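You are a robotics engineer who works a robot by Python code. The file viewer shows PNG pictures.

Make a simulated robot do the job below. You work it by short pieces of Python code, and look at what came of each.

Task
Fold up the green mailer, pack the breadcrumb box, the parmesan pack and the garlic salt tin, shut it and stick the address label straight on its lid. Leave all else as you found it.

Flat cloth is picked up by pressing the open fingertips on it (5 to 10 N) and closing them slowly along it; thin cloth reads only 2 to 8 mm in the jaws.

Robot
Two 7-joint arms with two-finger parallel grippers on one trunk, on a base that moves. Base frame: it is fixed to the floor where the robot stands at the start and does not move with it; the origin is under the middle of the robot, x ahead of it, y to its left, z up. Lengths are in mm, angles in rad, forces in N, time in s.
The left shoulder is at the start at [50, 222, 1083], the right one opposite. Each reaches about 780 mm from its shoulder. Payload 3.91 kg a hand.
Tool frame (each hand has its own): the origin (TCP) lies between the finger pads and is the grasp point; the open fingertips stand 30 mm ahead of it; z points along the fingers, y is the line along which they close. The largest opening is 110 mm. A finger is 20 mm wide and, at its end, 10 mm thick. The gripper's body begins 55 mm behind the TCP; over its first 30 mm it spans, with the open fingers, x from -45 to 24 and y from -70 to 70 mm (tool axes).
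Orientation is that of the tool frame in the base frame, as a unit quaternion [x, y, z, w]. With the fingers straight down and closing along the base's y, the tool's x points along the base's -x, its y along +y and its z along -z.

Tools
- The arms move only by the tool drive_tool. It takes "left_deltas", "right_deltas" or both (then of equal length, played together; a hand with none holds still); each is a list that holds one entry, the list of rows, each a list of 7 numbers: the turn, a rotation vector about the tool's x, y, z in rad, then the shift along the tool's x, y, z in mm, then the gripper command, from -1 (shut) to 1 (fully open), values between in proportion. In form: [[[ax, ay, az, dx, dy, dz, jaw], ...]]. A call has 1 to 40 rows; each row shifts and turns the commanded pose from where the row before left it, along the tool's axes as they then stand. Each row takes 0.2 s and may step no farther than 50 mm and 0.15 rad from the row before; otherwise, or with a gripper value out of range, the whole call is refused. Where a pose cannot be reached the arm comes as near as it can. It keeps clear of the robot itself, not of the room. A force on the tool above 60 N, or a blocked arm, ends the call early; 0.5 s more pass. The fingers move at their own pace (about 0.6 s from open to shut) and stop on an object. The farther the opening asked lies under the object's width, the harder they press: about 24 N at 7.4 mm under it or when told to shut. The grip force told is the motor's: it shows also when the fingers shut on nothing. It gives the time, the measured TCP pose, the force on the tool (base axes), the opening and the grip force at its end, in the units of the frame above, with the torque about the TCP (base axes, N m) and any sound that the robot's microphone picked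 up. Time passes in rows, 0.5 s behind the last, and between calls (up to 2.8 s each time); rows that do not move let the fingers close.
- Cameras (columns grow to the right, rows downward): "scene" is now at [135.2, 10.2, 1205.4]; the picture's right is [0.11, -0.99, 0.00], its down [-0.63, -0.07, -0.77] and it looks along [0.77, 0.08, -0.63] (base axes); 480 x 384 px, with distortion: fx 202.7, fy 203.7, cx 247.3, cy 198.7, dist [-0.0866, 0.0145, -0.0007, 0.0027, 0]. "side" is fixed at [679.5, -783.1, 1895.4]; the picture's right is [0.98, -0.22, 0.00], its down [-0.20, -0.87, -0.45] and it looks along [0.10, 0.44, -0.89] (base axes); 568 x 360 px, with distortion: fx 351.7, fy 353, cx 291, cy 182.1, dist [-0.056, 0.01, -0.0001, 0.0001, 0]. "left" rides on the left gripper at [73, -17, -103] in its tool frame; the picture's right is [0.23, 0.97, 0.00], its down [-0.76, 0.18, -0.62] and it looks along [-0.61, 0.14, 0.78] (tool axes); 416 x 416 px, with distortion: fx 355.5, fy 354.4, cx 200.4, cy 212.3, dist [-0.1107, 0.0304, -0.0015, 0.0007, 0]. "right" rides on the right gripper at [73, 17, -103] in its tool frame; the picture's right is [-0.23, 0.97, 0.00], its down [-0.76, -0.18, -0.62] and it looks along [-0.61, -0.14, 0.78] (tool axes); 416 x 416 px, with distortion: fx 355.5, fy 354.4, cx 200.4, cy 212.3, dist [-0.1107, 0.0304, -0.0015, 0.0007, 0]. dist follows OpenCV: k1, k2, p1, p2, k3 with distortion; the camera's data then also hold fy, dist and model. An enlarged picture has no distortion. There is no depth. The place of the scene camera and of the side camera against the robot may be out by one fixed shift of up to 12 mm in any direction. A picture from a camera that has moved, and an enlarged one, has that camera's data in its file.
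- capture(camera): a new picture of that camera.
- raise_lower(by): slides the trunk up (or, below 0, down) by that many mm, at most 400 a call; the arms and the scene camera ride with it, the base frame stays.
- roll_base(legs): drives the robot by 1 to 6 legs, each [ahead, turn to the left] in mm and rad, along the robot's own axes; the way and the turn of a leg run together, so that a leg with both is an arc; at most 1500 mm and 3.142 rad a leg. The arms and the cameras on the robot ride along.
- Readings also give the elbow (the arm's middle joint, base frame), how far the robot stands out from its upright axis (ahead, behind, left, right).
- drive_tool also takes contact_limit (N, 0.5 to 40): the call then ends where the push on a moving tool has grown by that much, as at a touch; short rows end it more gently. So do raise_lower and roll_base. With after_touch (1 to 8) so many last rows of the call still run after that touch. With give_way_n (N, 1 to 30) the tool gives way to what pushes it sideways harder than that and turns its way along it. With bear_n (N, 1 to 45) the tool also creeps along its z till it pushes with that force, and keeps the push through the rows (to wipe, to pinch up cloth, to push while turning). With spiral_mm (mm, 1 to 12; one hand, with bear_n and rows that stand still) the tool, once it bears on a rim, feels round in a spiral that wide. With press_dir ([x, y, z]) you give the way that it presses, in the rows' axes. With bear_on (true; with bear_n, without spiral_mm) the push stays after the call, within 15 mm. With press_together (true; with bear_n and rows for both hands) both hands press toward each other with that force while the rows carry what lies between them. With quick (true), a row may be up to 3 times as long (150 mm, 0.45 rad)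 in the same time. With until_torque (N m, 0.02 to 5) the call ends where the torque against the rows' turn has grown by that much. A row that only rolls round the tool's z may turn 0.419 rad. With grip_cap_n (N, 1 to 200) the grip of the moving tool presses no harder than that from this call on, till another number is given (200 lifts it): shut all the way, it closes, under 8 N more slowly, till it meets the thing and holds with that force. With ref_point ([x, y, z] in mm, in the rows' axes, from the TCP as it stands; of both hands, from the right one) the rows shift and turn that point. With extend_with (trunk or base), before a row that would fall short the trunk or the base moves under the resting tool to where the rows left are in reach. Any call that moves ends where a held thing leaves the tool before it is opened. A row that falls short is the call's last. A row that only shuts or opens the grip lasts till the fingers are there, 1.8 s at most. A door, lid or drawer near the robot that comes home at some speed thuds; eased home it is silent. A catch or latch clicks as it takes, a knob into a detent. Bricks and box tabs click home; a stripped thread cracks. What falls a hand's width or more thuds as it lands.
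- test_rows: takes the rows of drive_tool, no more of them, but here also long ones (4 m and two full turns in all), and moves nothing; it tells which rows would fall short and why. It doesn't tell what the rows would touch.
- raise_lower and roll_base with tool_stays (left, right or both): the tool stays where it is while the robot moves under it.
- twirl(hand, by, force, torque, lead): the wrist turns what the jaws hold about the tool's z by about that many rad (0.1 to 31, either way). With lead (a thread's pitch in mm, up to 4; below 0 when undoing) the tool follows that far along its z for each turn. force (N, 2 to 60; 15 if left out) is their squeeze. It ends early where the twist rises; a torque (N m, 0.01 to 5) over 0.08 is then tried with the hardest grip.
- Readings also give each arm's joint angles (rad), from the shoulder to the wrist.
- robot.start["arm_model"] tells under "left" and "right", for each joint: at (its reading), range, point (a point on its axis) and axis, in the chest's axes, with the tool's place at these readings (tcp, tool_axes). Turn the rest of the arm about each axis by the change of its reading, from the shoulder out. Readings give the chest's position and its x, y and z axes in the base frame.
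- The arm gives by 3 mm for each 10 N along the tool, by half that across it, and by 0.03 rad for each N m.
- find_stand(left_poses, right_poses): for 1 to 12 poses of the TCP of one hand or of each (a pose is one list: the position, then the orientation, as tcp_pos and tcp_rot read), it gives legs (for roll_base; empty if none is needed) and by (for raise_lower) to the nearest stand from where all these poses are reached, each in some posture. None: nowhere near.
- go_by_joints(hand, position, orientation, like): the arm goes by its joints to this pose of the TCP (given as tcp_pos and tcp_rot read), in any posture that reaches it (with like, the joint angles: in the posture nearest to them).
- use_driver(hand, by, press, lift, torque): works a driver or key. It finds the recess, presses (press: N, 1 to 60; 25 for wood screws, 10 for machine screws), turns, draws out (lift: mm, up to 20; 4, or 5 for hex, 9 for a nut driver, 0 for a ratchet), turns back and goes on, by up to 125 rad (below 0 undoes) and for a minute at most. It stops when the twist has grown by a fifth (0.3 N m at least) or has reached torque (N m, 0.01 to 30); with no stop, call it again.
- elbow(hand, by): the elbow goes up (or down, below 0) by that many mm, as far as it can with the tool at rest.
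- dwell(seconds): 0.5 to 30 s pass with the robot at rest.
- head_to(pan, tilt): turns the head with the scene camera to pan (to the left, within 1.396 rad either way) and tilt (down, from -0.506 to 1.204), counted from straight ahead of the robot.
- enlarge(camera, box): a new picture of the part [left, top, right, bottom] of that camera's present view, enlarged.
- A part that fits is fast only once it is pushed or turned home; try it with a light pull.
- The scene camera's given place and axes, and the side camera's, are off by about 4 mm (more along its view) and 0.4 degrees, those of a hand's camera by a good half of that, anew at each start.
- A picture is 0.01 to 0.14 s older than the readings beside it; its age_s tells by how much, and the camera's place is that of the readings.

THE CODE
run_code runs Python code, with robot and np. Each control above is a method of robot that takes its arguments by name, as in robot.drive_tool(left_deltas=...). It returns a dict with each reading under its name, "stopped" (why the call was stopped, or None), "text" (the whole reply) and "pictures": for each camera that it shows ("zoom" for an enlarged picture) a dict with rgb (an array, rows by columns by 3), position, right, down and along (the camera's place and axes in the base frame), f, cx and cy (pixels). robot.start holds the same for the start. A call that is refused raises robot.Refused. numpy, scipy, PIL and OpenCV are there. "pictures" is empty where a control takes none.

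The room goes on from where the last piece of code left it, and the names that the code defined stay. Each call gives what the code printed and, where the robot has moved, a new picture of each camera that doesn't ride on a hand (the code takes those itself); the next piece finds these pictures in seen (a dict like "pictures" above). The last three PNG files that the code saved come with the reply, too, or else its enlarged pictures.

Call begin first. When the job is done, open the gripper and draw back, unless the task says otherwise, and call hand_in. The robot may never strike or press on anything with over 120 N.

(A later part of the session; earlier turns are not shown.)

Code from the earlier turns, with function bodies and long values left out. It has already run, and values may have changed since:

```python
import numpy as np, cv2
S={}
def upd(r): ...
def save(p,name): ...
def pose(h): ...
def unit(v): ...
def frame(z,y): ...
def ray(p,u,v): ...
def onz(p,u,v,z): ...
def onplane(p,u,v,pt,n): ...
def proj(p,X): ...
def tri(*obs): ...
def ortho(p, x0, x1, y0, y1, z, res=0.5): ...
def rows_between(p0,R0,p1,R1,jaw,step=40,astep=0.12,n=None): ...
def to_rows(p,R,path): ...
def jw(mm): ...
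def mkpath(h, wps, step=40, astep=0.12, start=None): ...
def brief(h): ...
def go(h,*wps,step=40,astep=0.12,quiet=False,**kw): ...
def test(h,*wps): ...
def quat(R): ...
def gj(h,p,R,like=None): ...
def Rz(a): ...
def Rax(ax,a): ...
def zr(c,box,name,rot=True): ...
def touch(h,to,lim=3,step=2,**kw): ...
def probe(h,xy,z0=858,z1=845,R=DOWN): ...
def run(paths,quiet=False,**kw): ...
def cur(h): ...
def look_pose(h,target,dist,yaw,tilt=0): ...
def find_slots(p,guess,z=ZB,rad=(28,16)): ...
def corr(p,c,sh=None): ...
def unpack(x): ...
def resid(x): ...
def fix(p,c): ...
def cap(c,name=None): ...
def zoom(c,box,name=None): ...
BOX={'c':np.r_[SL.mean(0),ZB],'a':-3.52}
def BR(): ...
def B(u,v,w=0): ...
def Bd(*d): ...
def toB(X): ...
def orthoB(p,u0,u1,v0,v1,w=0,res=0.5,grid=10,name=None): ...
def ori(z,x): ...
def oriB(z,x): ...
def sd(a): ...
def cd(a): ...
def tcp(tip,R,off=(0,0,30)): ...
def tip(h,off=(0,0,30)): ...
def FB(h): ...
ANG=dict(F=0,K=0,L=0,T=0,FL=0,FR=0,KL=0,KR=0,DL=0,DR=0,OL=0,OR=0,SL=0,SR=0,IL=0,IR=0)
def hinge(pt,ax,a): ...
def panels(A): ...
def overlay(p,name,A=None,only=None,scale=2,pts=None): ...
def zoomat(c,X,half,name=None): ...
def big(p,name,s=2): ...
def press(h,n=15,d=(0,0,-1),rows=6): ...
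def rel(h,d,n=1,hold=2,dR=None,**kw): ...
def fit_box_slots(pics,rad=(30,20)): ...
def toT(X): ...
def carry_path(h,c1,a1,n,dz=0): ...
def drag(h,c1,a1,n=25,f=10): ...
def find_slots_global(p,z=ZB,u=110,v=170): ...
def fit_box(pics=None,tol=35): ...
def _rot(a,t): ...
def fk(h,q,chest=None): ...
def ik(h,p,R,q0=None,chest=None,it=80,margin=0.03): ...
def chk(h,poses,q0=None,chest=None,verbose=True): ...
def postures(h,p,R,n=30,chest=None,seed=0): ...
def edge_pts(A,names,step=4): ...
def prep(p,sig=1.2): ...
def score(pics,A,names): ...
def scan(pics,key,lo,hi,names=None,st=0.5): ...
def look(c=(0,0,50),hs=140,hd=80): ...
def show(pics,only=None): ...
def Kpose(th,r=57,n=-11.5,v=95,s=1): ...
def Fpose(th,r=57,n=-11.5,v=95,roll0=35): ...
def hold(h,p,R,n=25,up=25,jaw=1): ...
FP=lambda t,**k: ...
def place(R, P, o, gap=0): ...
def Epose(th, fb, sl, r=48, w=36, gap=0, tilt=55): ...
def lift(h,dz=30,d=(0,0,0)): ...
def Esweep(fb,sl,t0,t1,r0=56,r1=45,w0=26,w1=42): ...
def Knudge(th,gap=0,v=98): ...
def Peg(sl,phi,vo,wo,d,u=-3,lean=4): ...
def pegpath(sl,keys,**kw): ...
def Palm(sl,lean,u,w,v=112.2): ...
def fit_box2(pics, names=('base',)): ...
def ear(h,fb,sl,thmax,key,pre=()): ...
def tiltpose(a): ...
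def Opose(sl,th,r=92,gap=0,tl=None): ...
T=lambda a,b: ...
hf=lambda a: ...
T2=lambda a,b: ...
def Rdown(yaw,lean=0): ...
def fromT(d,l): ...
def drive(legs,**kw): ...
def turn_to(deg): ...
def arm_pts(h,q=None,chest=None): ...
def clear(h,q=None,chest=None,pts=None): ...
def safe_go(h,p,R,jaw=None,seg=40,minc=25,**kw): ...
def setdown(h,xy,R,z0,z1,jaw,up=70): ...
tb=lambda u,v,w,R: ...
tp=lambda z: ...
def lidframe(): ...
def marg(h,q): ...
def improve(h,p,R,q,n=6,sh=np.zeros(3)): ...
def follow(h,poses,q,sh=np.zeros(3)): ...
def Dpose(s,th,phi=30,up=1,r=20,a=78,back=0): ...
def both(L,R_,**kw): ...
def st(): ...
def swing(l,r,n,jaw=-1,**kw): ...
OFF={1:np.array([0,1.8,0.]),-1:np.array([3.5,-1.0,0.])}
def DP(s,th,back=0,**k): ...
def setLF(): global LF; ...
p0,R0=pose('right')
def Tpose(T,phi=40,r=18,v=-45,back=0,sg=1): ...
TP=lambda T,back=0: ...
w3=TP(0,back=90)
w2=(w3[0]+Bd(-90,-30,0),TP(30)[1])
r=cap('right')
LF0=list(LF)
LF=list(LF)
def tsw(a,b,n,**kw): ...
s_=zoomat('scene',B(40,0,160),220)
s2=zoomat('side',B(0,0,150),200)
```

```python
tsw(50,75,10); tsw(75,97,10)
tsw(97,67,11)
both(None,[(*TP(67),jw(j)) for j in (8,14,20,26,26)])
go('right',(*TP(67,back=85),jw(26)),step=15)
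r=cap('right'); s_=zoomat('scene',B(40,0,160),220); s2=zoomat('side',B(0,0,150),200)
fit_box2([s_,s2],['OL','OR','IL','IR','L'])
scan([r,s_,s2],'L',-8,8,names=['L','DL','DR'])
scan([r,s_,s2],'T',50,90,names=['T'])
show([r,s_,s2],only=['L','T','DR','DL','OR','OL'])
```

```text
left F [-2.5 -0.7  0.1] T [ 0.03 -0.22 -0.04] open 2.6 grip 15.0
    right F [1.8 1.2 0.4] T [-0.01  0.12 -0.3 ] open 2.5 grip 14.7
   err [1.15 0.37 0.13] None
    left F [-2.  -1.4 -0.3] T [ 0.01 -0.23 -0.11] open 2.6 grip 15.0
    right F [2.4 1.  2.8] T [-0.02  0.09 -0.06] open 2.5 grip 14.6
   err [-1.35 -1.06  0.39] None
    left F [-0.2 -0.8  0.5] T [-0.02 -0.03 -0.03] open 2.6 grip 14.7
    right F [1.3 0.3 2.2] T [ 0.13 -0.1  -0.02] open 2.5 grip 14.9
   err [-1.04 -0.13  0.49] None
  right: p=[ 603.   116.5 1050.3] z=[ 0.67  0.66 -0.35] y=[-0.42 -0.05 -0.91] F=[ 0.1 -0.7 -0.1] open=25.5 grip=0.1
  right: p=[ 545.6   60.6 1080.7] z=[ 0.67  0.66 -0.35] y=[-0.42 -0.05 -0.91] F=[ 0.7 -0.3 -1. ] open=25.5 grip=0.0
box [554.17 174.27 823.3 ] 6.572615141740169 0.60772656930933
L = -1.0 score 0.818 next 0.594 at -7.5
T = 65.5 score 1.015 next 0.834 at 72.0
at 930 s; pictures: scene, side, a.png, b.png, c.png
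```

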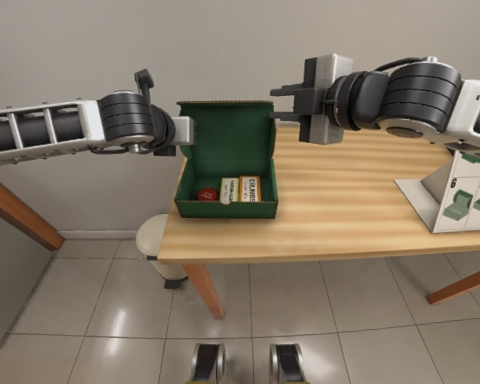

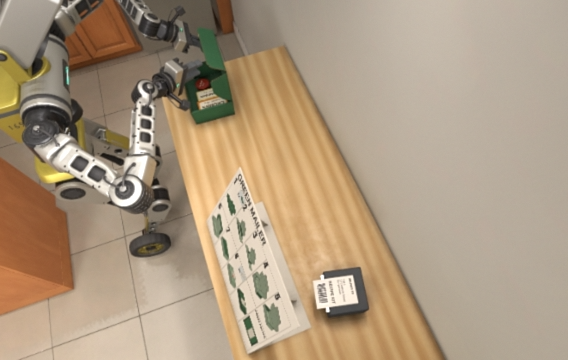

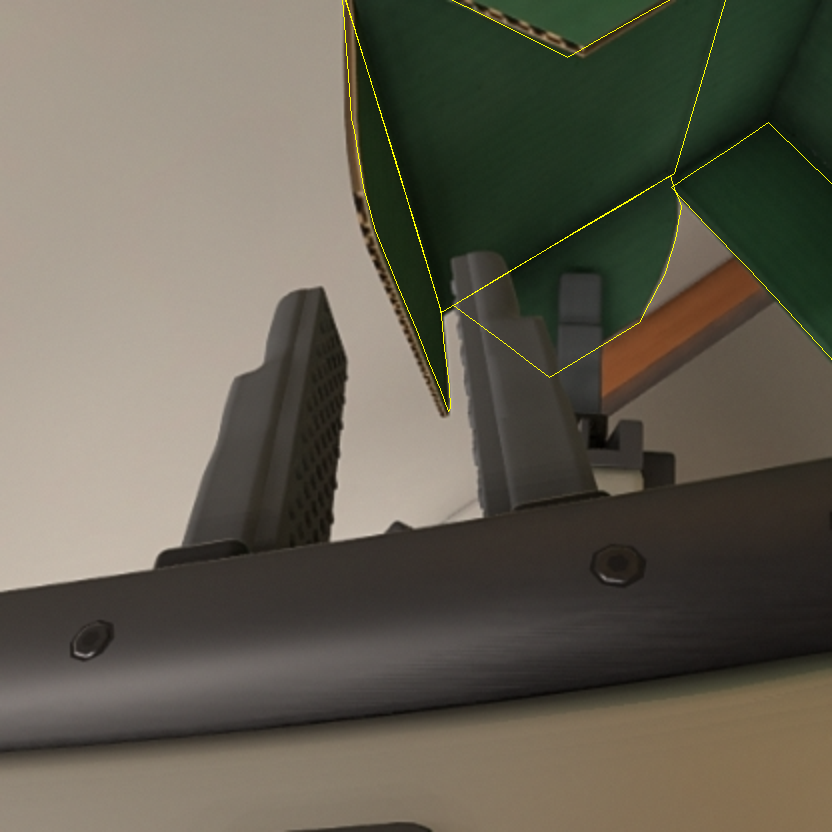

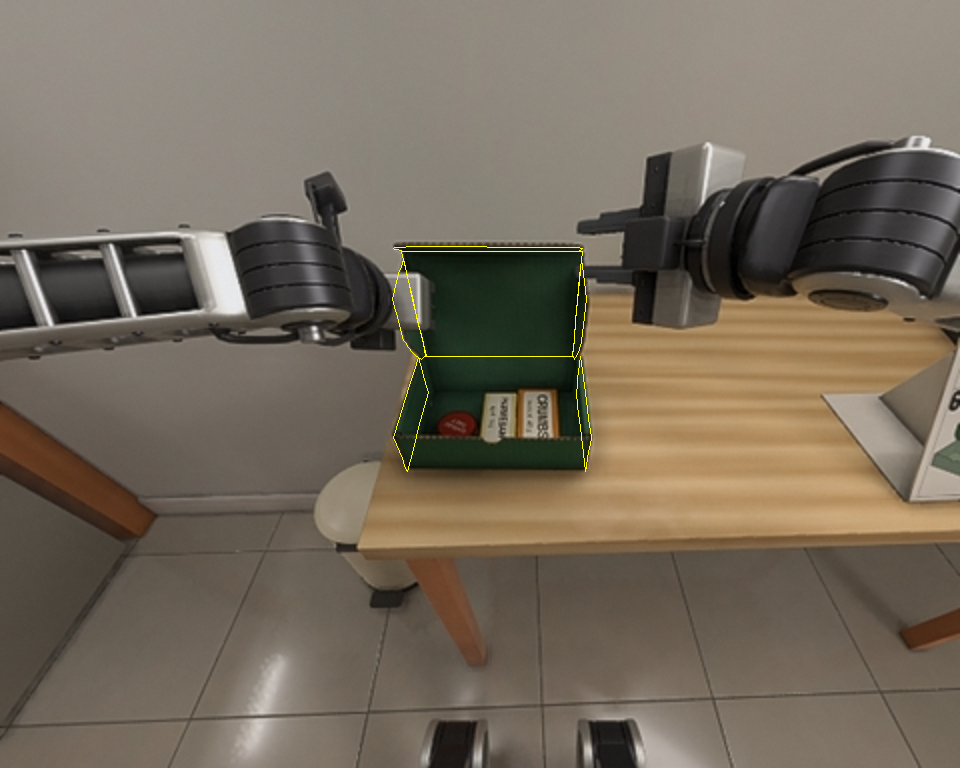

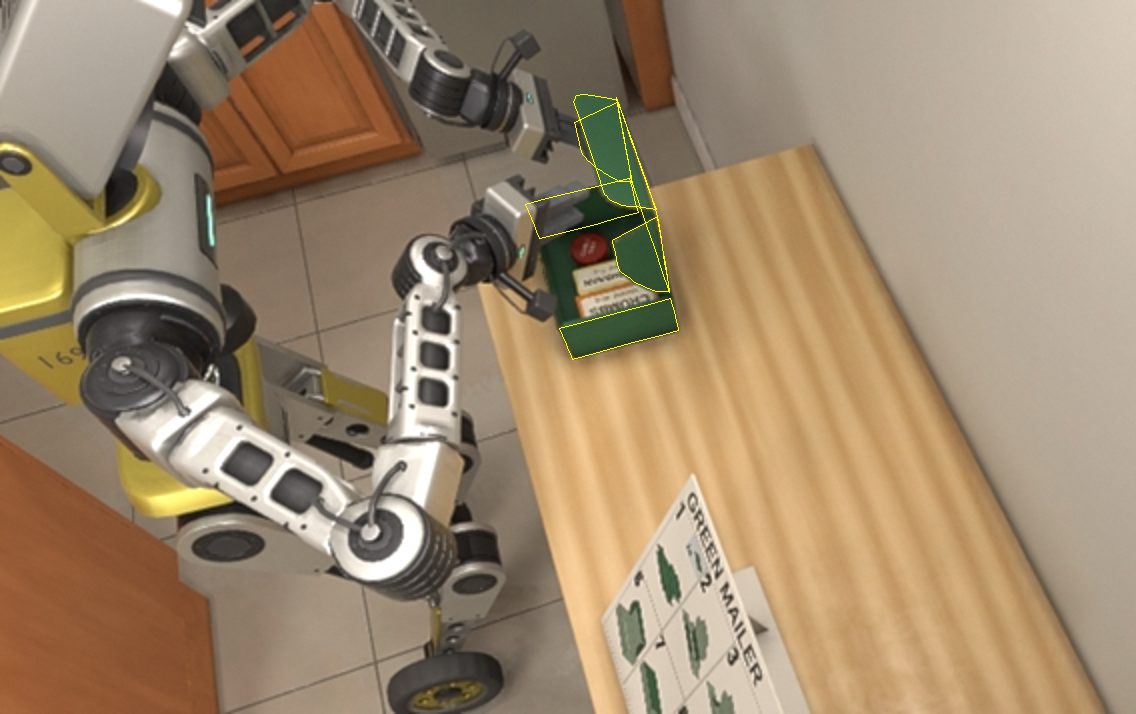

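```python
LFt=LF; LF=LF0
both([(*DP(1,87),jw(j)) for j in (8,14,20,24,24)],None)
go('left',(*DP(1,87,back=90),jw(24)),step=15)
def lidpts(al,T,a1=94,r=37,Hu=75.0):
    a=np.radians(al); t=np.radians(T)
    H=np.array([Hu,0,66.3]); e=np.array([-np.cos(a),0,np.sin(a)]); no=np.array([np.sin(a),0,np.cos(a)])
    C=H+144*e; d=np.cos(t)*e-np.sin(t)*no; nt=np.sin(t)*e+np.cos(t)*no
    return H+a1*e+2.8*no, C+r*d+2.8*nt, C+61*d+2.8*nt
def Spose(P1,tilt,D,v=10,sx=-1,sl=0):
    # P1: rear fingertip inner edge; tilt>0: fingers point backward-down; sl: wrist leans to +v
    t=np.radians(tilt); f=np.radians(sl)
    z0=np.array([np.sin(t),0,-np.cos(t)]); yb=np.array([np.cos(t),0,np.sin(t)]); vv=np.array([0,1.,0])
    z=np.cos(f)*z0-np.sin(f)*vv; x=sx*(np.cos(f)*vv+np.sin(f)*z0)
    tp=P1-yb*D/2+vv*v-z0*10*abs(np.sin(f))
    R=oriB(z,x); return tcp(B(*tp),R),R
def strad(al,T,**k):
    P1,P2,_=lidpts(al,T); dd=P1-P2; return P1,np.degrees(np.arctan2(dd[2],dd[0])),np.linalg.norm(dd)
for al,T in ((30,65.5),(29,85),(28,103),(24,103),(18,103)): print(al,T,strad(al,T),lidpts(al,T)[1:])
def Hold(lam=25,u=-5,v=-116,w=69):
    f=np.radians(lam); R=oriB((0,np.sin(f),-np.cos(f)),(0,-np.cos(f),-np.sin(f))); return tcp(B(u,v,w),R),R
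def Back(u=90,v=-20,w=40,lean=0):
    R=Rdown(BOX['a']+180,lean); return tcp(B(u,v,w),R),R
for fw in (0,40,80):
  sh=Bd(-fw,0,0)
  for sx,sl in ((-1,0),(-1,15),(-1,25)):
    ps_=[Spose(lidpts(92,65)[0]+[10,0,90],0,110,sx=sx,sl=sl)]+[Spose(lidpts(al,65)[0],0,110,sx=sx,sl=sl) for al in (92,70,50,30)]+[Spose(*strad(al,T),sx=sx,sl=sl) for al,T in ((29,85),(28,103),(18,103))]+[Spose(lidpts(0,90)[0],25,100,sx=sx,sl=sl)]
    o=follow('left',ps_,np.array([1.8,0.5,-1.6,1.3,-1.5,1.7,-0.5]),sh)
    print(fw,sx,sl,np.round([m for m,_ in o],2))
  o=follow('right',[Hold(),Back(),Back(lean=-10)],np.array([1.8,0.5,-1.6,1.3,1.7,-1.6,-0.5]),sh); print('   right',np.round([m for m,_ in o],2),o[1][1])
```

```text
left: p=[573.7 284.4 986.8] z=[ 0.79  0.05 -0.61] y=[ 0.07 -1.   -0.  ] F=[ 0.3 -0.7 -0.1] open=24.3 grip=0.2
     err [-2.76  0.24  0.11] 0.006
  left: p=[ 506.8  279.3 1041.3] z=[ 0.78  0.05 -0.62] y=[ 0.06 -1.    0.  ] F=[-1.2  0.1 -0.4] open=24.3 grip=0.0
30 65.5 (array([ -5.01,   0.  , 115.72]), np.float64(-2.523027907636477), np.float64(76.52369397091522)) (array([-81.46,   0.  , 119.09]), array([-100.99,    0.  ,  105.16]))
29 85 (array([ -5.86,   0.  , 114.32]), np.float64(6.132710389000163), np.float64(68.49186596253858)) (array([-73.96,   0.  , 107.  ]), array([-87.38,   0.  ,  87.11]))
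28 103 (array([ -6.68,   0.  , 112.9 ]), np.float64(13.64103631963931), np.float64(59.41886423538554)) (array([-64.43,   0.  ,  98.89]), array([-70.64,   0.  ,  75.71]))
24 103 (array([ -9.73,   0.  , 107.09]), np.float64(17.641036319639326), np.float64(59.41886423538555)) (array([-66.36,   0.  ,  89.08]), array([-70.94,   0.  ,  65.53]))
18 103 (array([-13.53,   0.  ,  98.01]), np.float64(23.64103631963932), np.float64(59.41886423538551)) (array([-67.97,   0.  ,  74.18]), array([-70.06,   0.  ,  50.27]))
0 -1 0 [0.26 0.52 0.6  0.63 0.65 0.67 0.69 0.54 0.45]
0 -1 15 [0.49 0.7  0.69 0.76 0.74 0.72 0.62 0.45 0.36]
0 -1 25 [0.49 0.77 0.81 0.8  0.69 0.69 0.59 0.43 0.35]
   right [ 0.89 -0.05  0.31] [ 1.5  -0.37 -1.74  0.11  1.71 -1.48 -2.65]
40 -1 0 [0.38 0.6  0.61 0.64 0.66 0.64 0.55 0.39 0.32]
40 -1 15 [0.45 0.72 0.73 0.67 0.56 0.55 0.45 0.3  0.22]
40 -1 25 [0.59 0.81 0.76 0.62 0.52 0.51 0.42 0.28 0.2 ]
   right [0.76 0.32 0.43] [ 1.51 -0.08 -1.63  0.79  1.56 -1.49 -2.27]
80 -1 0 [0.38 0.62 0.64 0.6  0.5  0.49 0.4  0.26 0.19]
80 -1 15 [0.59 0.69 0.63 0.5  0.4  0.39 0.3  0.16 0.09]
80 -1 25 [0.62 0.74 0.58 0.46 0.36 0.35 0.27 0.13 0.06]
   right [0.59 0.44 0.51] [ 1.5   0.04 -1.61  1.09  1.53 -1.5  -2.08]
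at 933 s; pictures: scene, side
```

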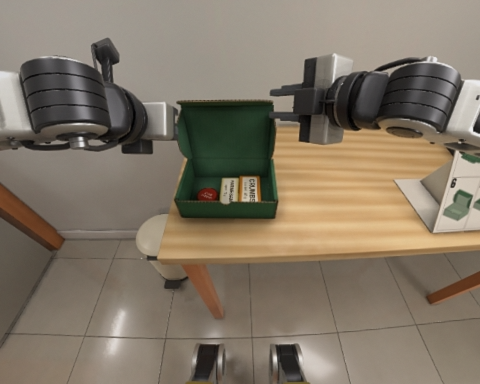

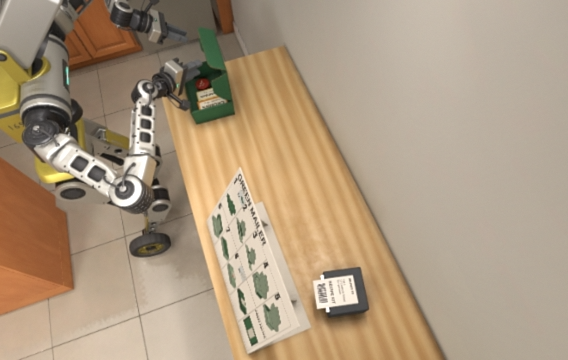

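```python
pH,RH=Hold(v=-119,w=69)
go('right',(pH+Bd(-60,-60,110),RH,jw(70)),step=30,astep=0.1)
pL,RL=pose('left')
go('left',(pL+Bd(-40,40,70),RL,jw(110)),step=30)
drive([[30,0]])
go('right',(pH+Bd(0,-25,45),RH,jw(70)),step=25)
pS,RS=Spose(lidpts(92,65)[0]+[14,0,105],0,110,v=12)
go('left',(pS+Bd(-100,40,10),RS,jw(110)),(pS,RS,jw(110)),step=30,astep=0.1)
r=cap('right'); l=cap('left'); s_=zoomat('scene',B(40,0,160),220); s2=zoomat('side',B(0,0,150),200)
fit_box2([s_,s2,r],['OL','OR','IL','IR','L'])
show([r,l,s_],only=['L','T','DR','DL','OR','OL','IR','F'])
print(S['left_joint angles'],S['right_joint angles'])
```

```text
right: p=[ 510.7  -23.3 1030.5] z=[-0.05  0.43 -0.9 ] y=[-0.99 -0.11  0.  ] F=[-0.2 -0.1 -0.1] open=70.2 grip=0.2
  left: p=[ 461.9  315.7 1110.3] z=[ 0.79  0.05 -0.62] y=[ 0.06 -1.    0.  ] F=[ 0.4 -0.5  0.3] open=109.7 grip=0.1
base 99.5 75.6 6.3 T [-289.87 -187.93] None []
  right: p=[565.8  17.6 964.5] z=[-0.05  0.42 -0.91] y=[-0.99 -0.12 -0.  ] F=[ 0.3  0.8 -0.6] open=70.2 grip=0.2
  left: p=[ 593.   193.3 1118.9] z=[-0.  0. -1.] y=[-0.99 -0.11  0.  ] F=[ 0.6  0.8 -0.2] open=109.7 grip=0.1
     err [0.39 2.52 0.45] 0.002
box [556.04 171.32 823.3 ] 5.470393980917388 0.779026113631748
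[1.965, 0.236, -1.588, 1.127, -1.25, 1.803, -0.641] [1.466, 0.757, -1.384, 1.737, 1.763, -1.342, -0.625]
at 944 s; pictures: scene, side, a.png, b.png, c.png
```

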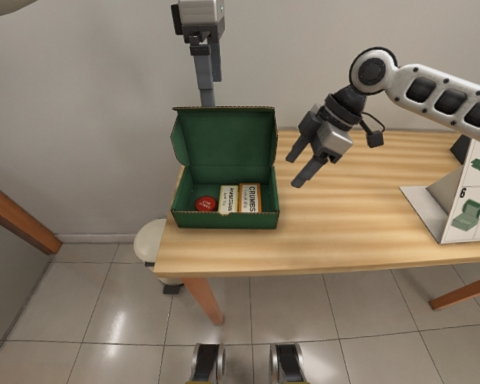

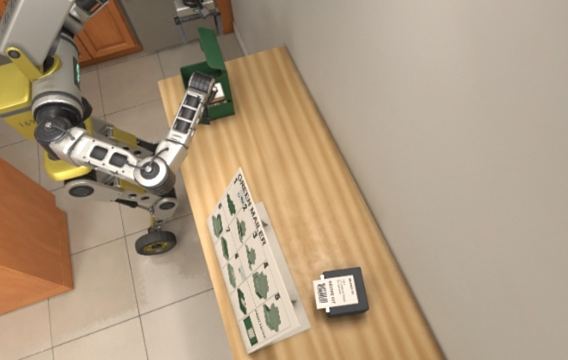

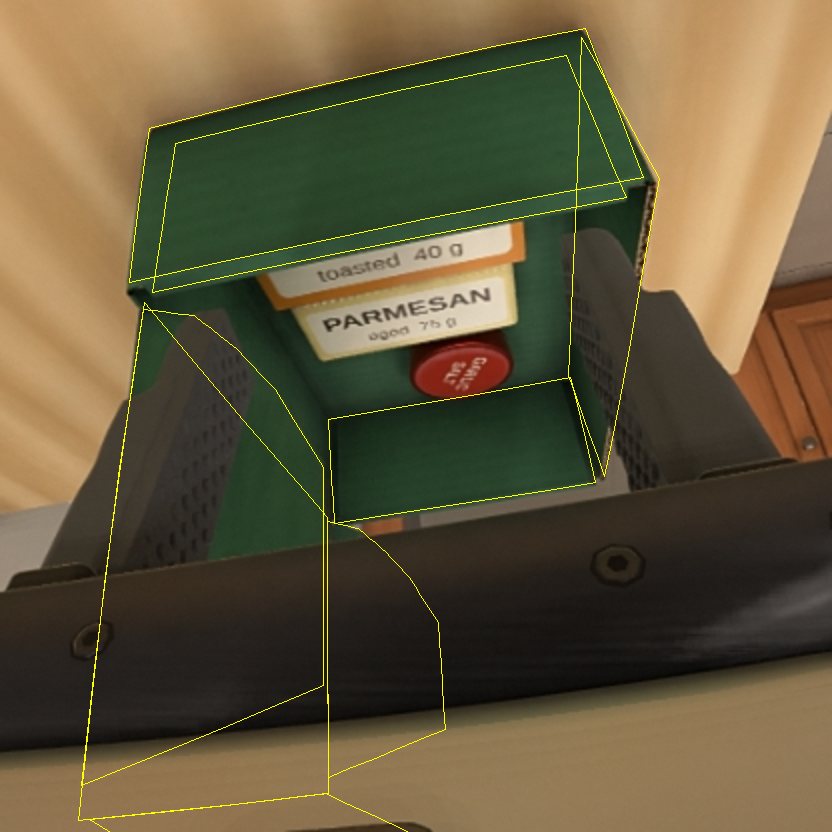

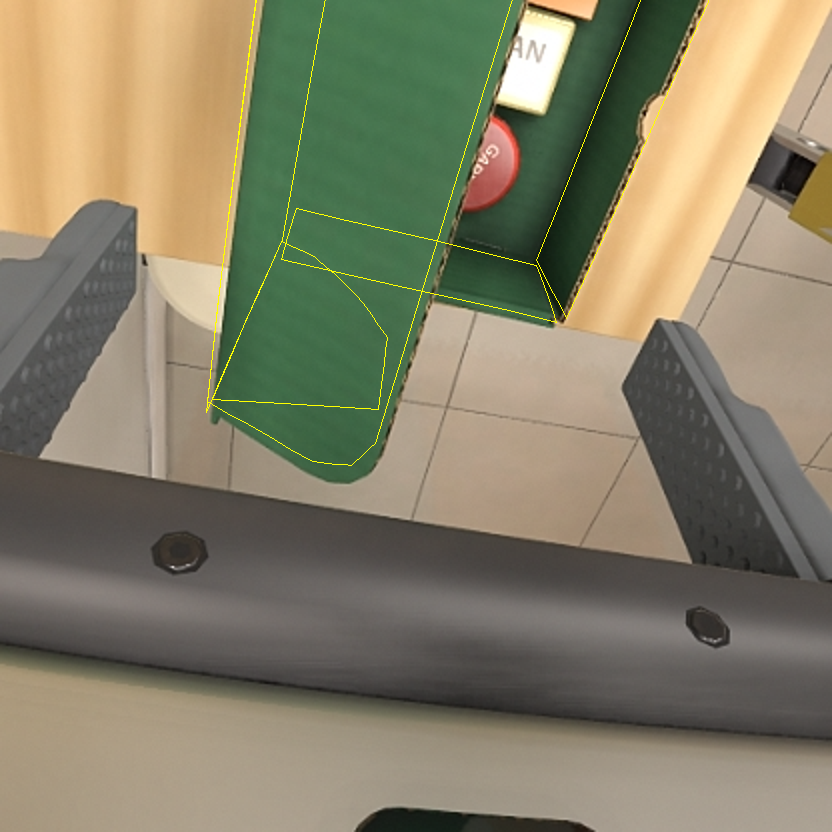

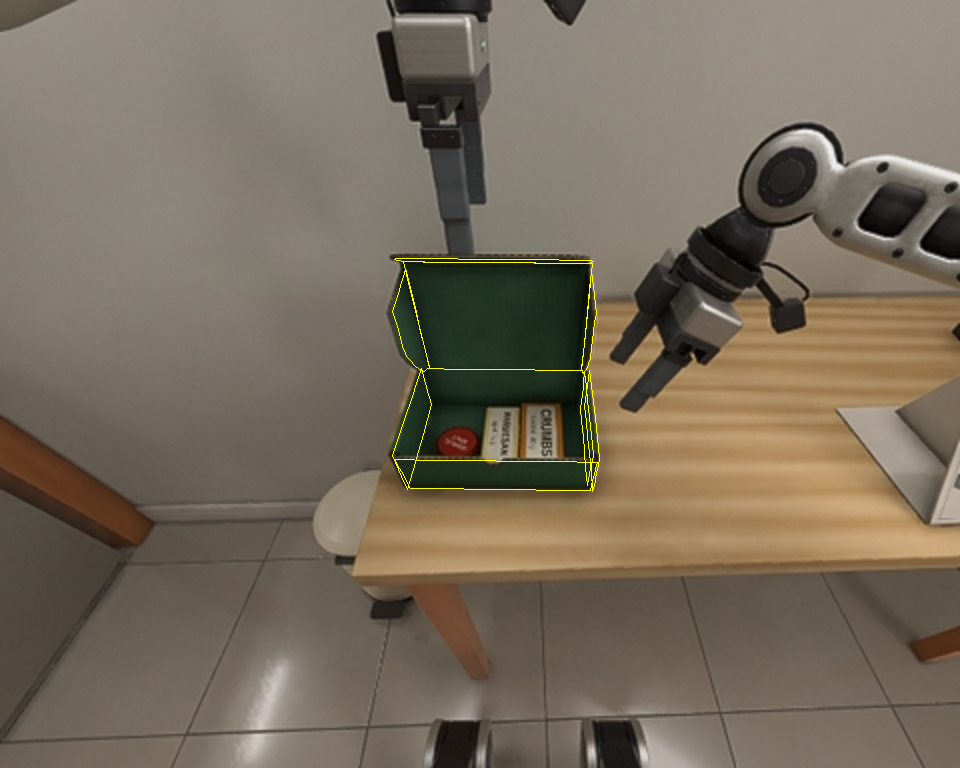

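```python
pH,RH=Hold(v=-118.5,w=69)
go('right',(pH+Bd(0,0,16),RH,jw(70)),step=12,quiet=True)
go('right',(pH+Bd(0,0,-8),RH,jw(70)),step=1.5,contact_limit=3); print(tip('right'))
press('right',14); print(tip('right'),FB('right'))
r=cap('right')
SP=lambda P1,tilt,D: Spose(P1,tilt,D,v=12)
go('left',(*SP(lidpts(92,65)[0]+[12,0,0],0,110),jw(110)),step=10,contact_limit=4)
l=cap('left'); s_=zoomat('scene',B(0,-60,100),140)
show([r,l,s_],only=['L','T','DR','OR','IR','F'])
```

```text
>> stopped in row 16 (right hand): the force on the tool changed by as much as was asked; the commanded pose now lies on the row's line, as far along as the tool got
  right: p=[565.2  39.  915. ] z=[-0.04  0.42 -0.91] y=[-1.   -0.09  0.  ] F=[ 0.  -0.5  0.4] open=70.2 grip=0.7
     err [ 1.63 -1.27  3.51] 0.007
[  -3.46 -119.87   64.53]
  right: p=[563.4  39.9 914.1] z=[-0.04  0.43 -0.9 ] y=[-1.   -0.09  0.  ] F=[ 0.1 -1.1 14.3] open=70.2 grip=0.4
[  -5.17 -118.48   63.78] [-0.01 -1.1  14.3 ]
  left: p=[ 592.4  185.  1013.8] z=[ 0.  0. -1.] y=[-0.99 -0.1  -0.  ] F=[ 0.2 -0.7 -0.3] open=109.7 grip=0.0
at 956 s; pictures: scene, side, a.png, b.png, c.png
```

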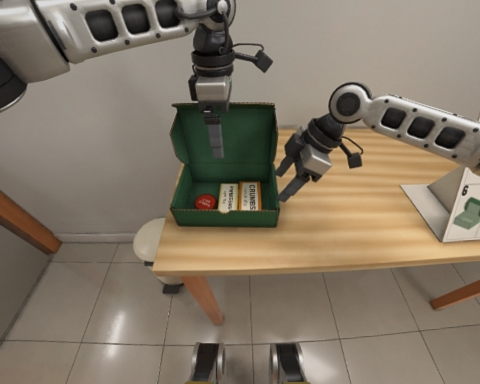

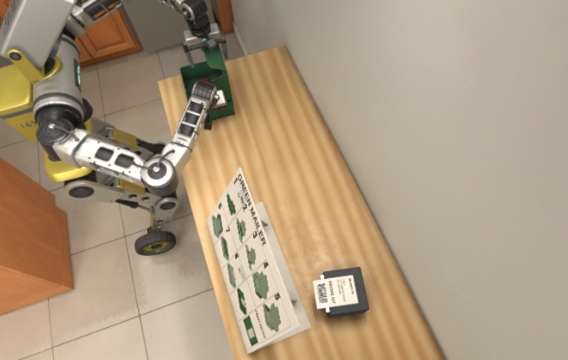

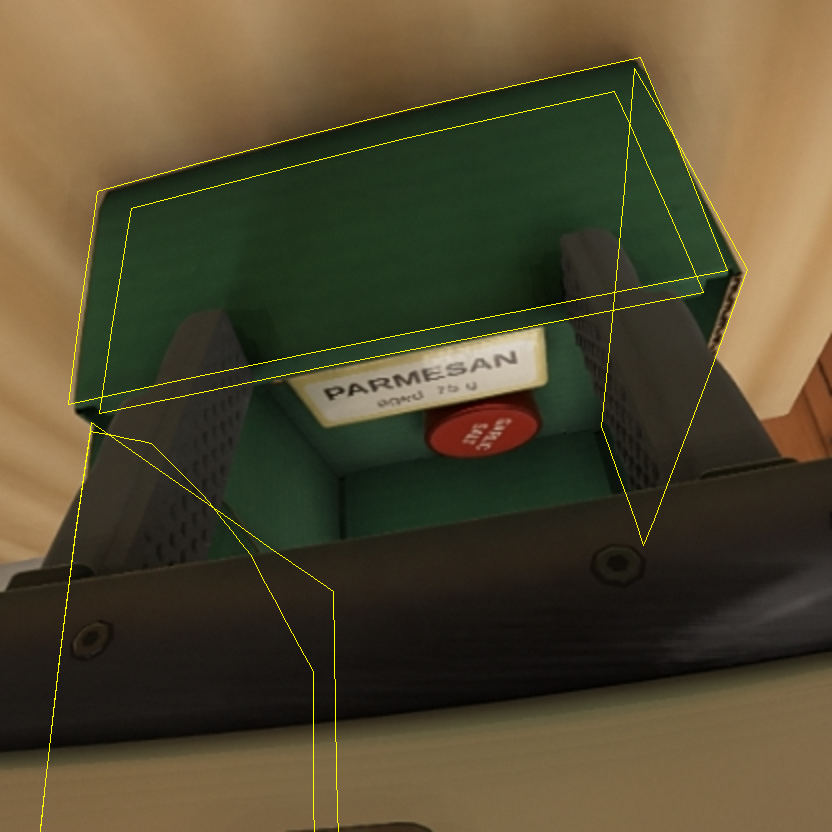

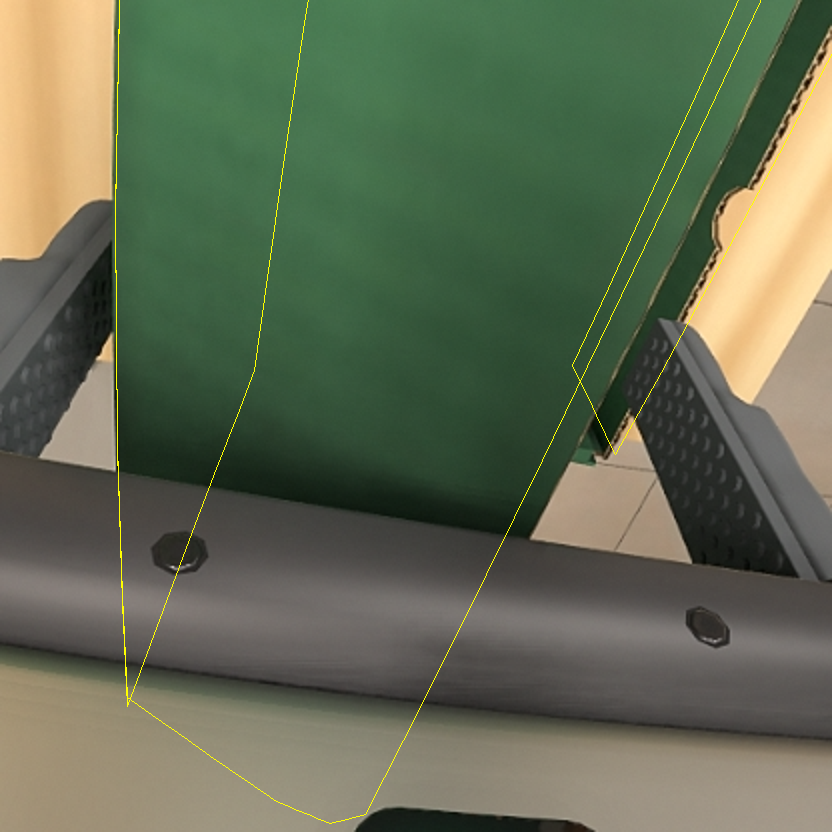

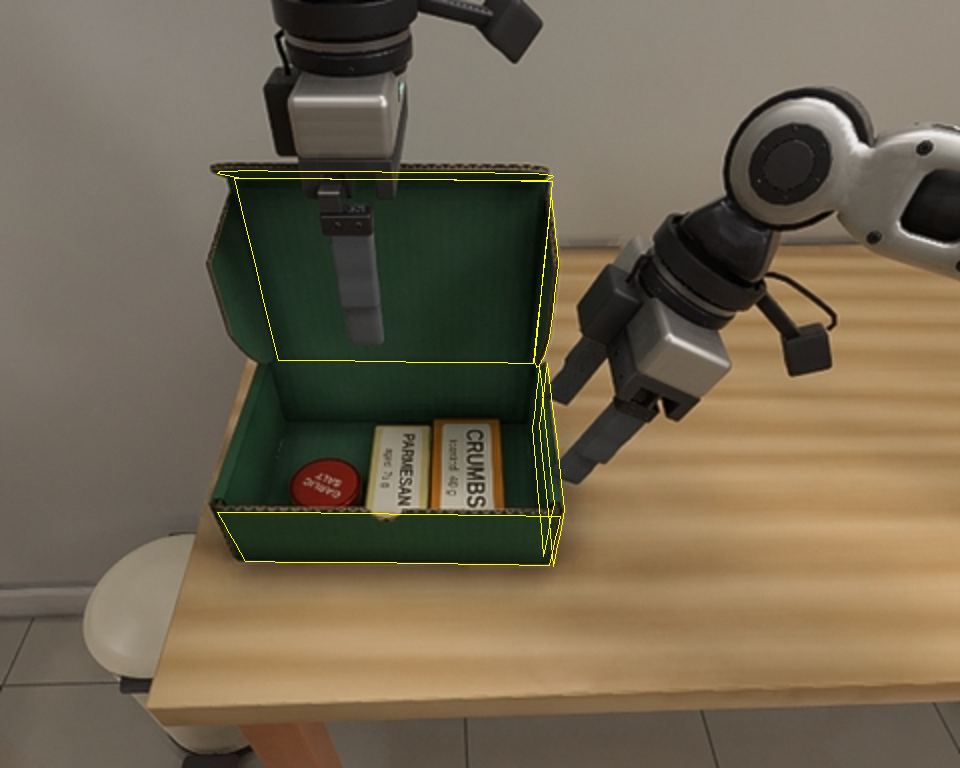

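```python
def lidsw(a0,a1,n,**kw):
    both([(*SP(lidpts(al,65)[0],0,110),jw(110)) for al in np.linspace(a0,a1,n+1)[1:]],None,quiet=True,**kw); st()
    print('   err',toB(pose('left')[0])-toB(SP(lidpts(a1,65)[0],0,110)[0]),S['stopped'])
lidsw(99,75,10); lidsw(75,64,6); lidsw(64,55,6)
r=cap('right'); l=cap('left'); s_=zoomat('scene',B(0,0,100),140); s2=zoomat('side',B(0,0,100),140)
ANG['L']=35
scan([s_,s2,r],'L',25,45,names=['L','T','DL','DR'])
show([r,s_,s2],only=['L','T','DR','DL','OR','OL','F'])
```

```text
left F [2.1 0.4 0. ] T [ 0.02 -0.04  0.06] open 110.0 grip 0.3
    right F [-0.8 -0.9 14. ] T [0.23 0.27 0.11] open 70.2 grip 0.4
   err [ 1.56  0.34 -0.52] None
    left F [3.1 0.4 0.6] T [ 0.06 -0.14  0.05] open 110.0 grip 0.4
    right F [-1.4 -0.8 13.6] T [0.19 0.31 0.13] open 70.3 grip 0.5
   err [0.32 1.09 0.29] None
    left F [1.8 0.1 2.6] T [ 0.04 -0.21  0.05] open 110.0 grip 0.3
    right F [-0.7 -0.7 13.4] T [0.21 0.34 0.06] open 70.3 grip 0.2
   err [-0.64 -0.19  0.69] None
L = 35.5 score 0.441 next 0.279 at 42.0
at 961 s; pictures: scene, side, a.png, b.png, c.png
```

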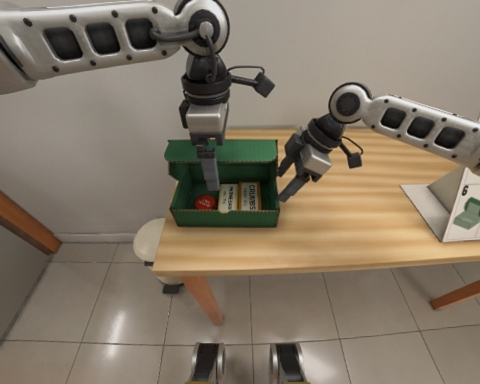

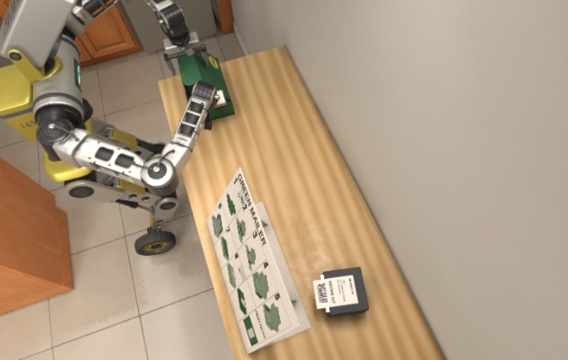

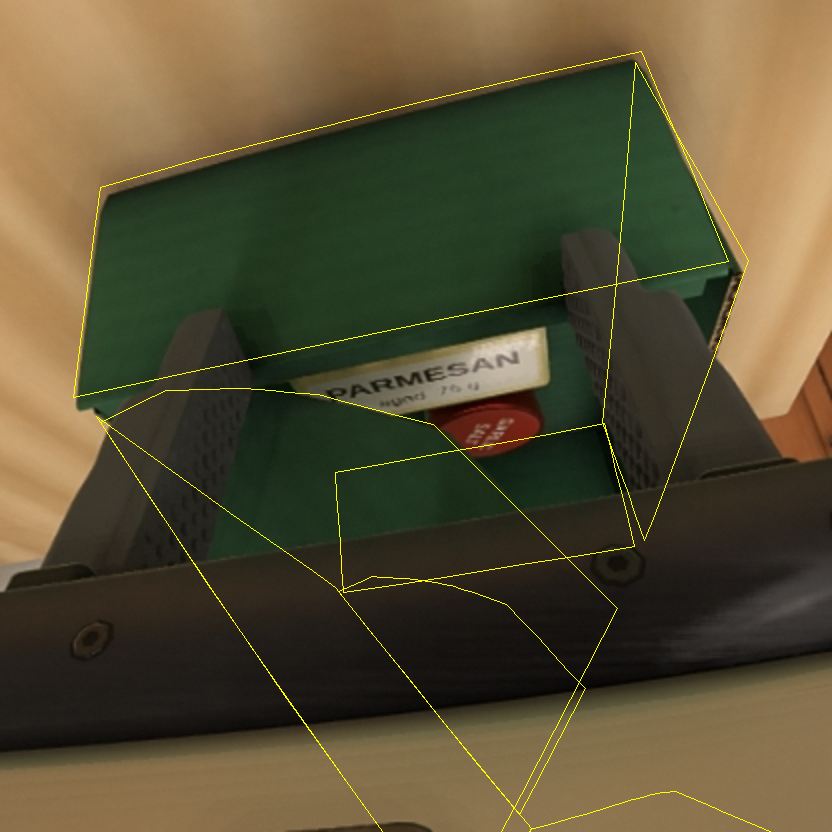

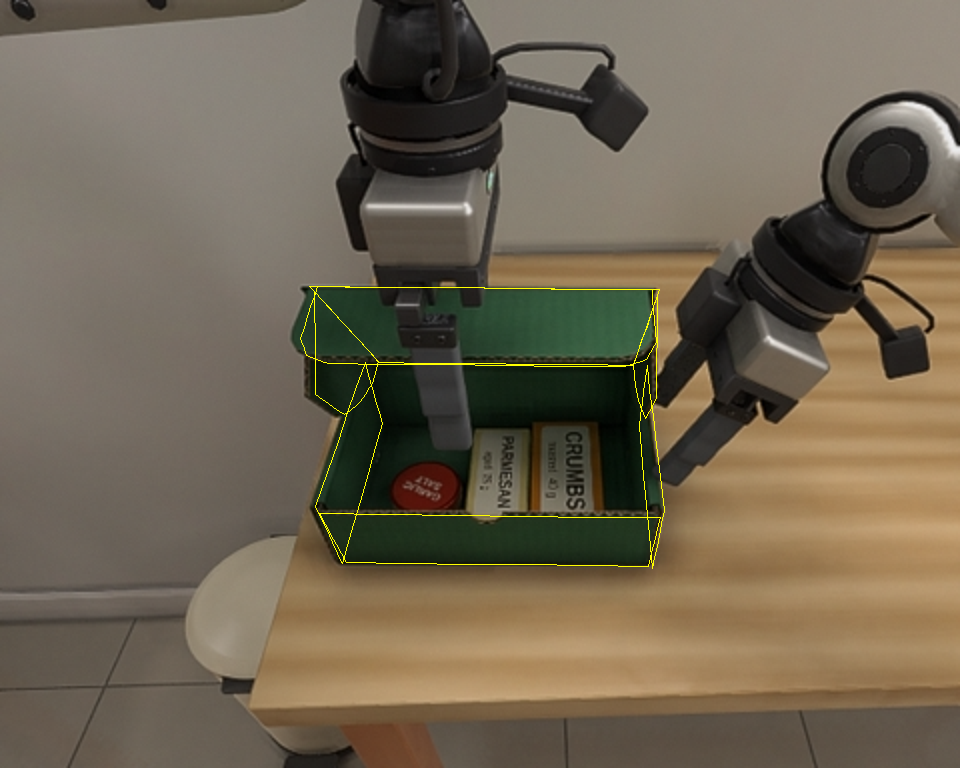

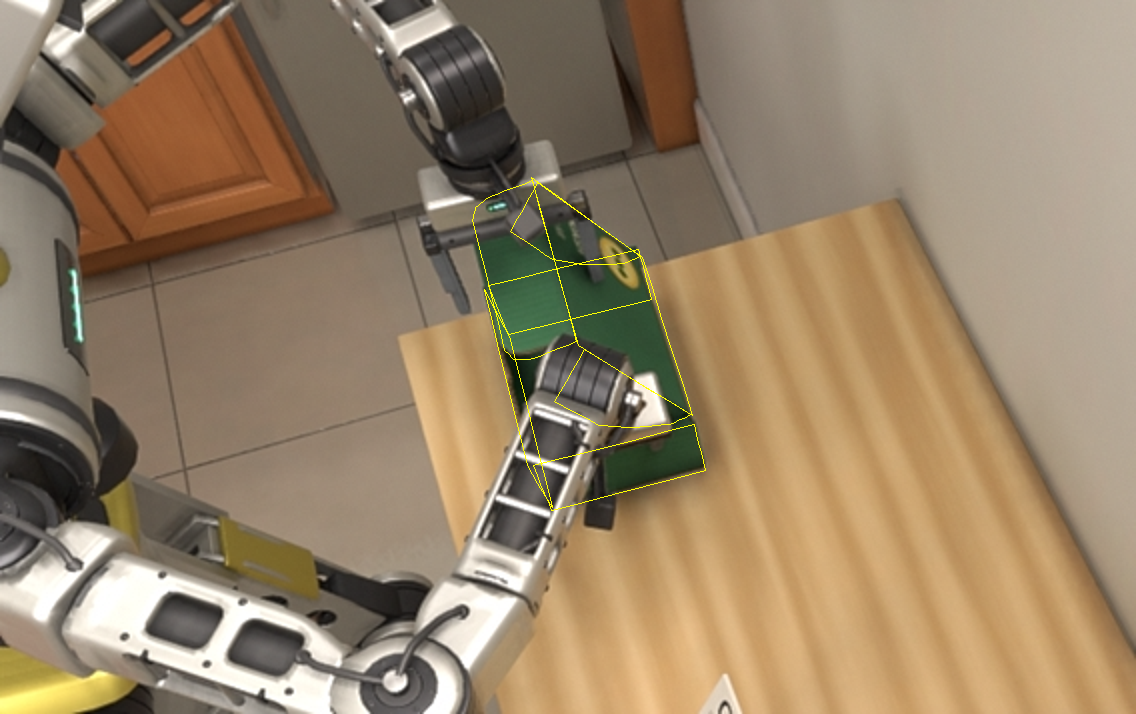

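```python
lidsw(55,47,6); lidsw(47,39,6)
if np.linalg.norm(FB('left'))<7: lidsw(39,31,6)
r=cap('right'); l=cap('left'); s_=zoomat('scene',B(0,0,80),130); s2=zoomat('side',B(0,0,80),130)
big(r,'a.png',2); big(l,'b.png',2); big(s_,'c.png',2)
```

```text
left F [2.7 0.4 1.2] T [ 0.02 -0.17  0.02] open 110.0 grip 0.6
    right F [ 0.4 -1.4 14.5] T [0.19 0.33 0.09] open 70.3 grip 0.4
   err [ 1.7  -1.93 -2.36] None
    left F [ 1.9 -1.1  1.9] T [-0.02 -0.16  0.02] open 110.0 grip 0.5
    right F [-0.8 -0.1 14. ] T [0.2  0.32 0.07] open 70.3 grip 0.3
   err [-1.72  0.29  2.97] None
    left F [ 2.  -0.6  2.4] T [ 0.01 -0.18  0.  ] open 110.0 grip 0.3
    right F [-0.8 -1.1 14. ] T [0.17 0.34 0.11] open 70.3 grip 0.0
   err [-0.53  1.12 -0.61] None
at 966 s; pictures: scene, side, a.png, b.png, c.png
```

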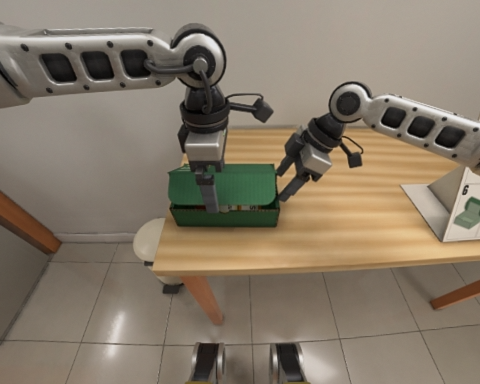

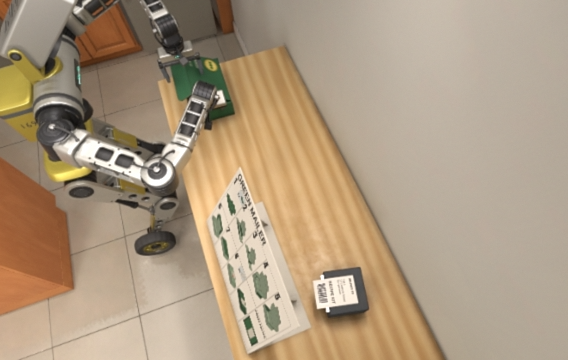

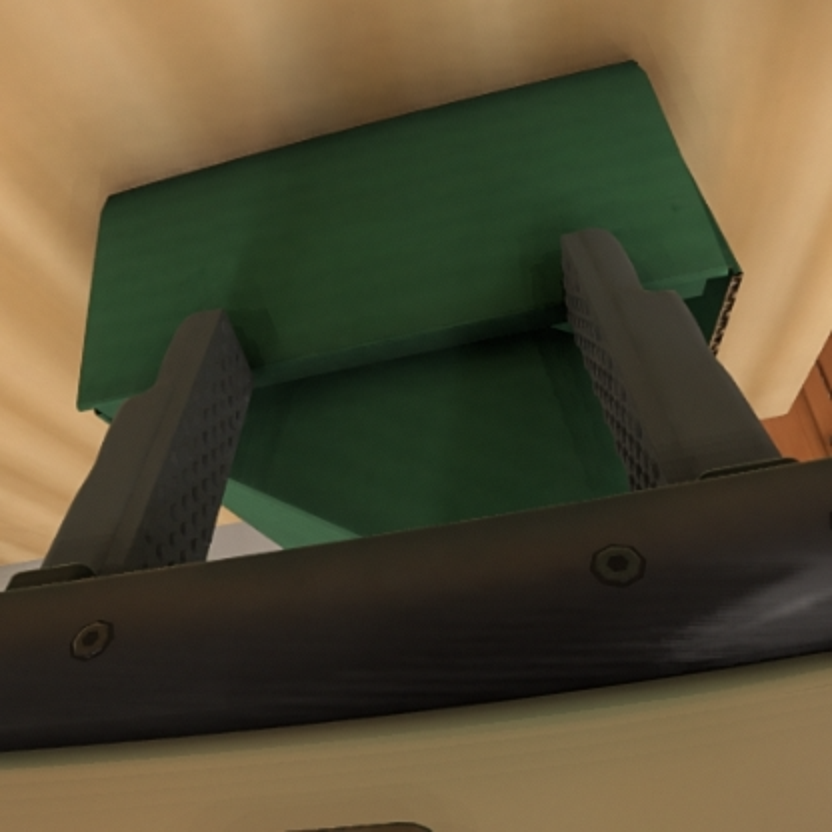

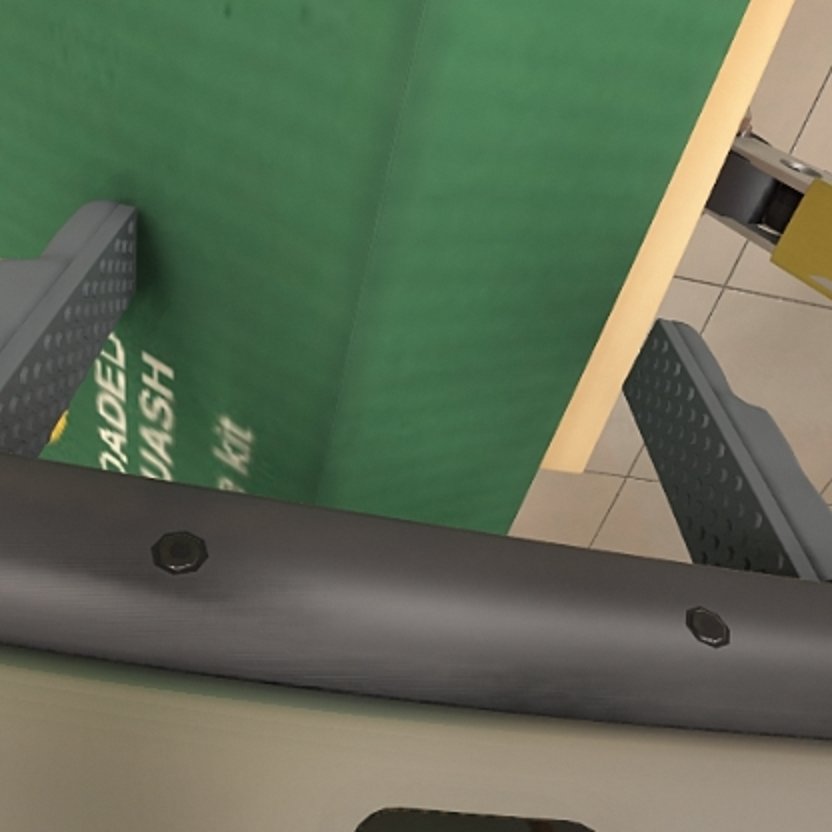

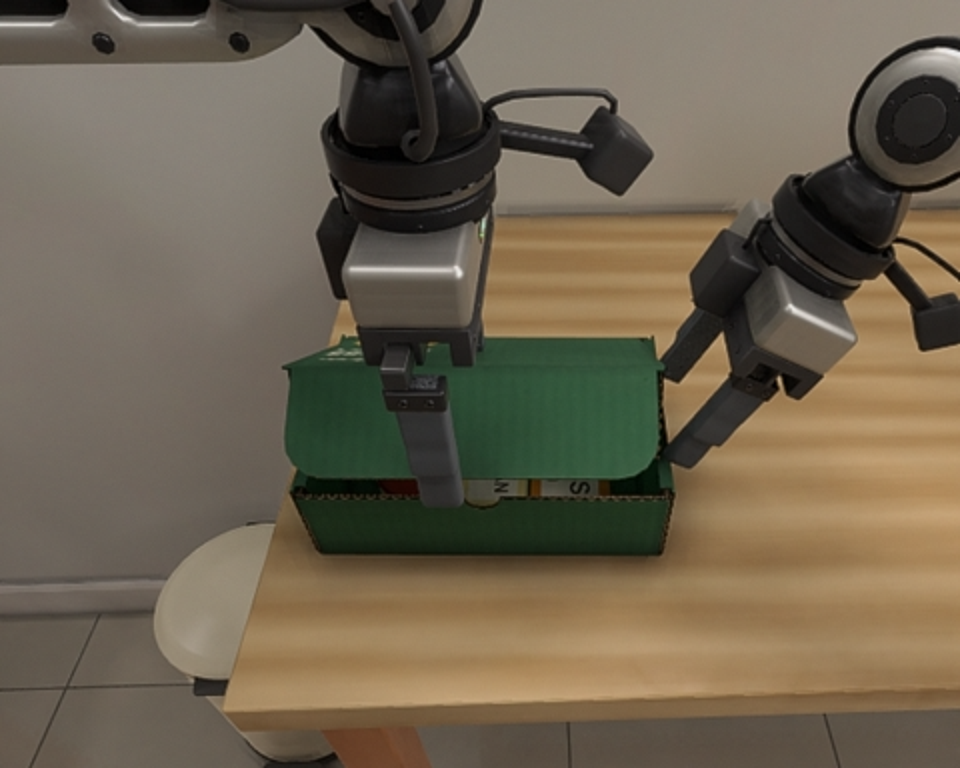

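```python
pR,RR=pose('right')
go('right',(pR+Bd(0,-12,22),RH,jw(70)),step=8,quiet=True)
Rv=oriB((0,0.55,-0.83),(0,-0.83,-0.55))
go('right',(B(-15,-190,170),Rv,jw(110)),step=20)
brief('left')
r=cap('right'); l=cap('left'); s_=zoomat('scene',B(0,0,80),130); s2=zoomat('side',B(0,0,80),130)
ANG['L']=59
fit_box2([s_,s2,r],['OL','OR','IR','F'])
scan([s_,s2,r,l],'K',84,94,names=['K'])
scan([s_,s2,r,l],'L',52,68,names=['L','DR'])
scan([s_,s2,r,l],'T',55,80,names=['T'])
scan([s_,s2,r],'F',78,92,names=['F'])
show([r,l,s_],only=['L','T','DR','OR','F','K'])
```

```text
right: p=[558.6 -19.  994.8] z=[-0.05  0.55 -0.84] y=[-1.  -0.1 -0. ] F=[ 0.3 -0.4 -0.8] open=109.8 grip=0.1
  left: p=[496.6 179.7 968.4] z=[ 0. -0. -1.] y=[-1.  -0.1  0. ] F=[ 0.1 -0.5  2.8] open=110.0 grip=0.2
box [556.72 172.44 823.3 ] 5.397697820903637 0.6467829669333426
K = 92.0 score 1.025 next 0.182 at 85.5
L = 56.5 score 0.505 next 0.444 at 67.0
T = 58.0 score 1.148 next 0.722 at 64.5
F = 85.5 score 0.767 next 0.418 at 92.0
at 969 s; pictures: scene, side, a.png, b.png, c.png
```

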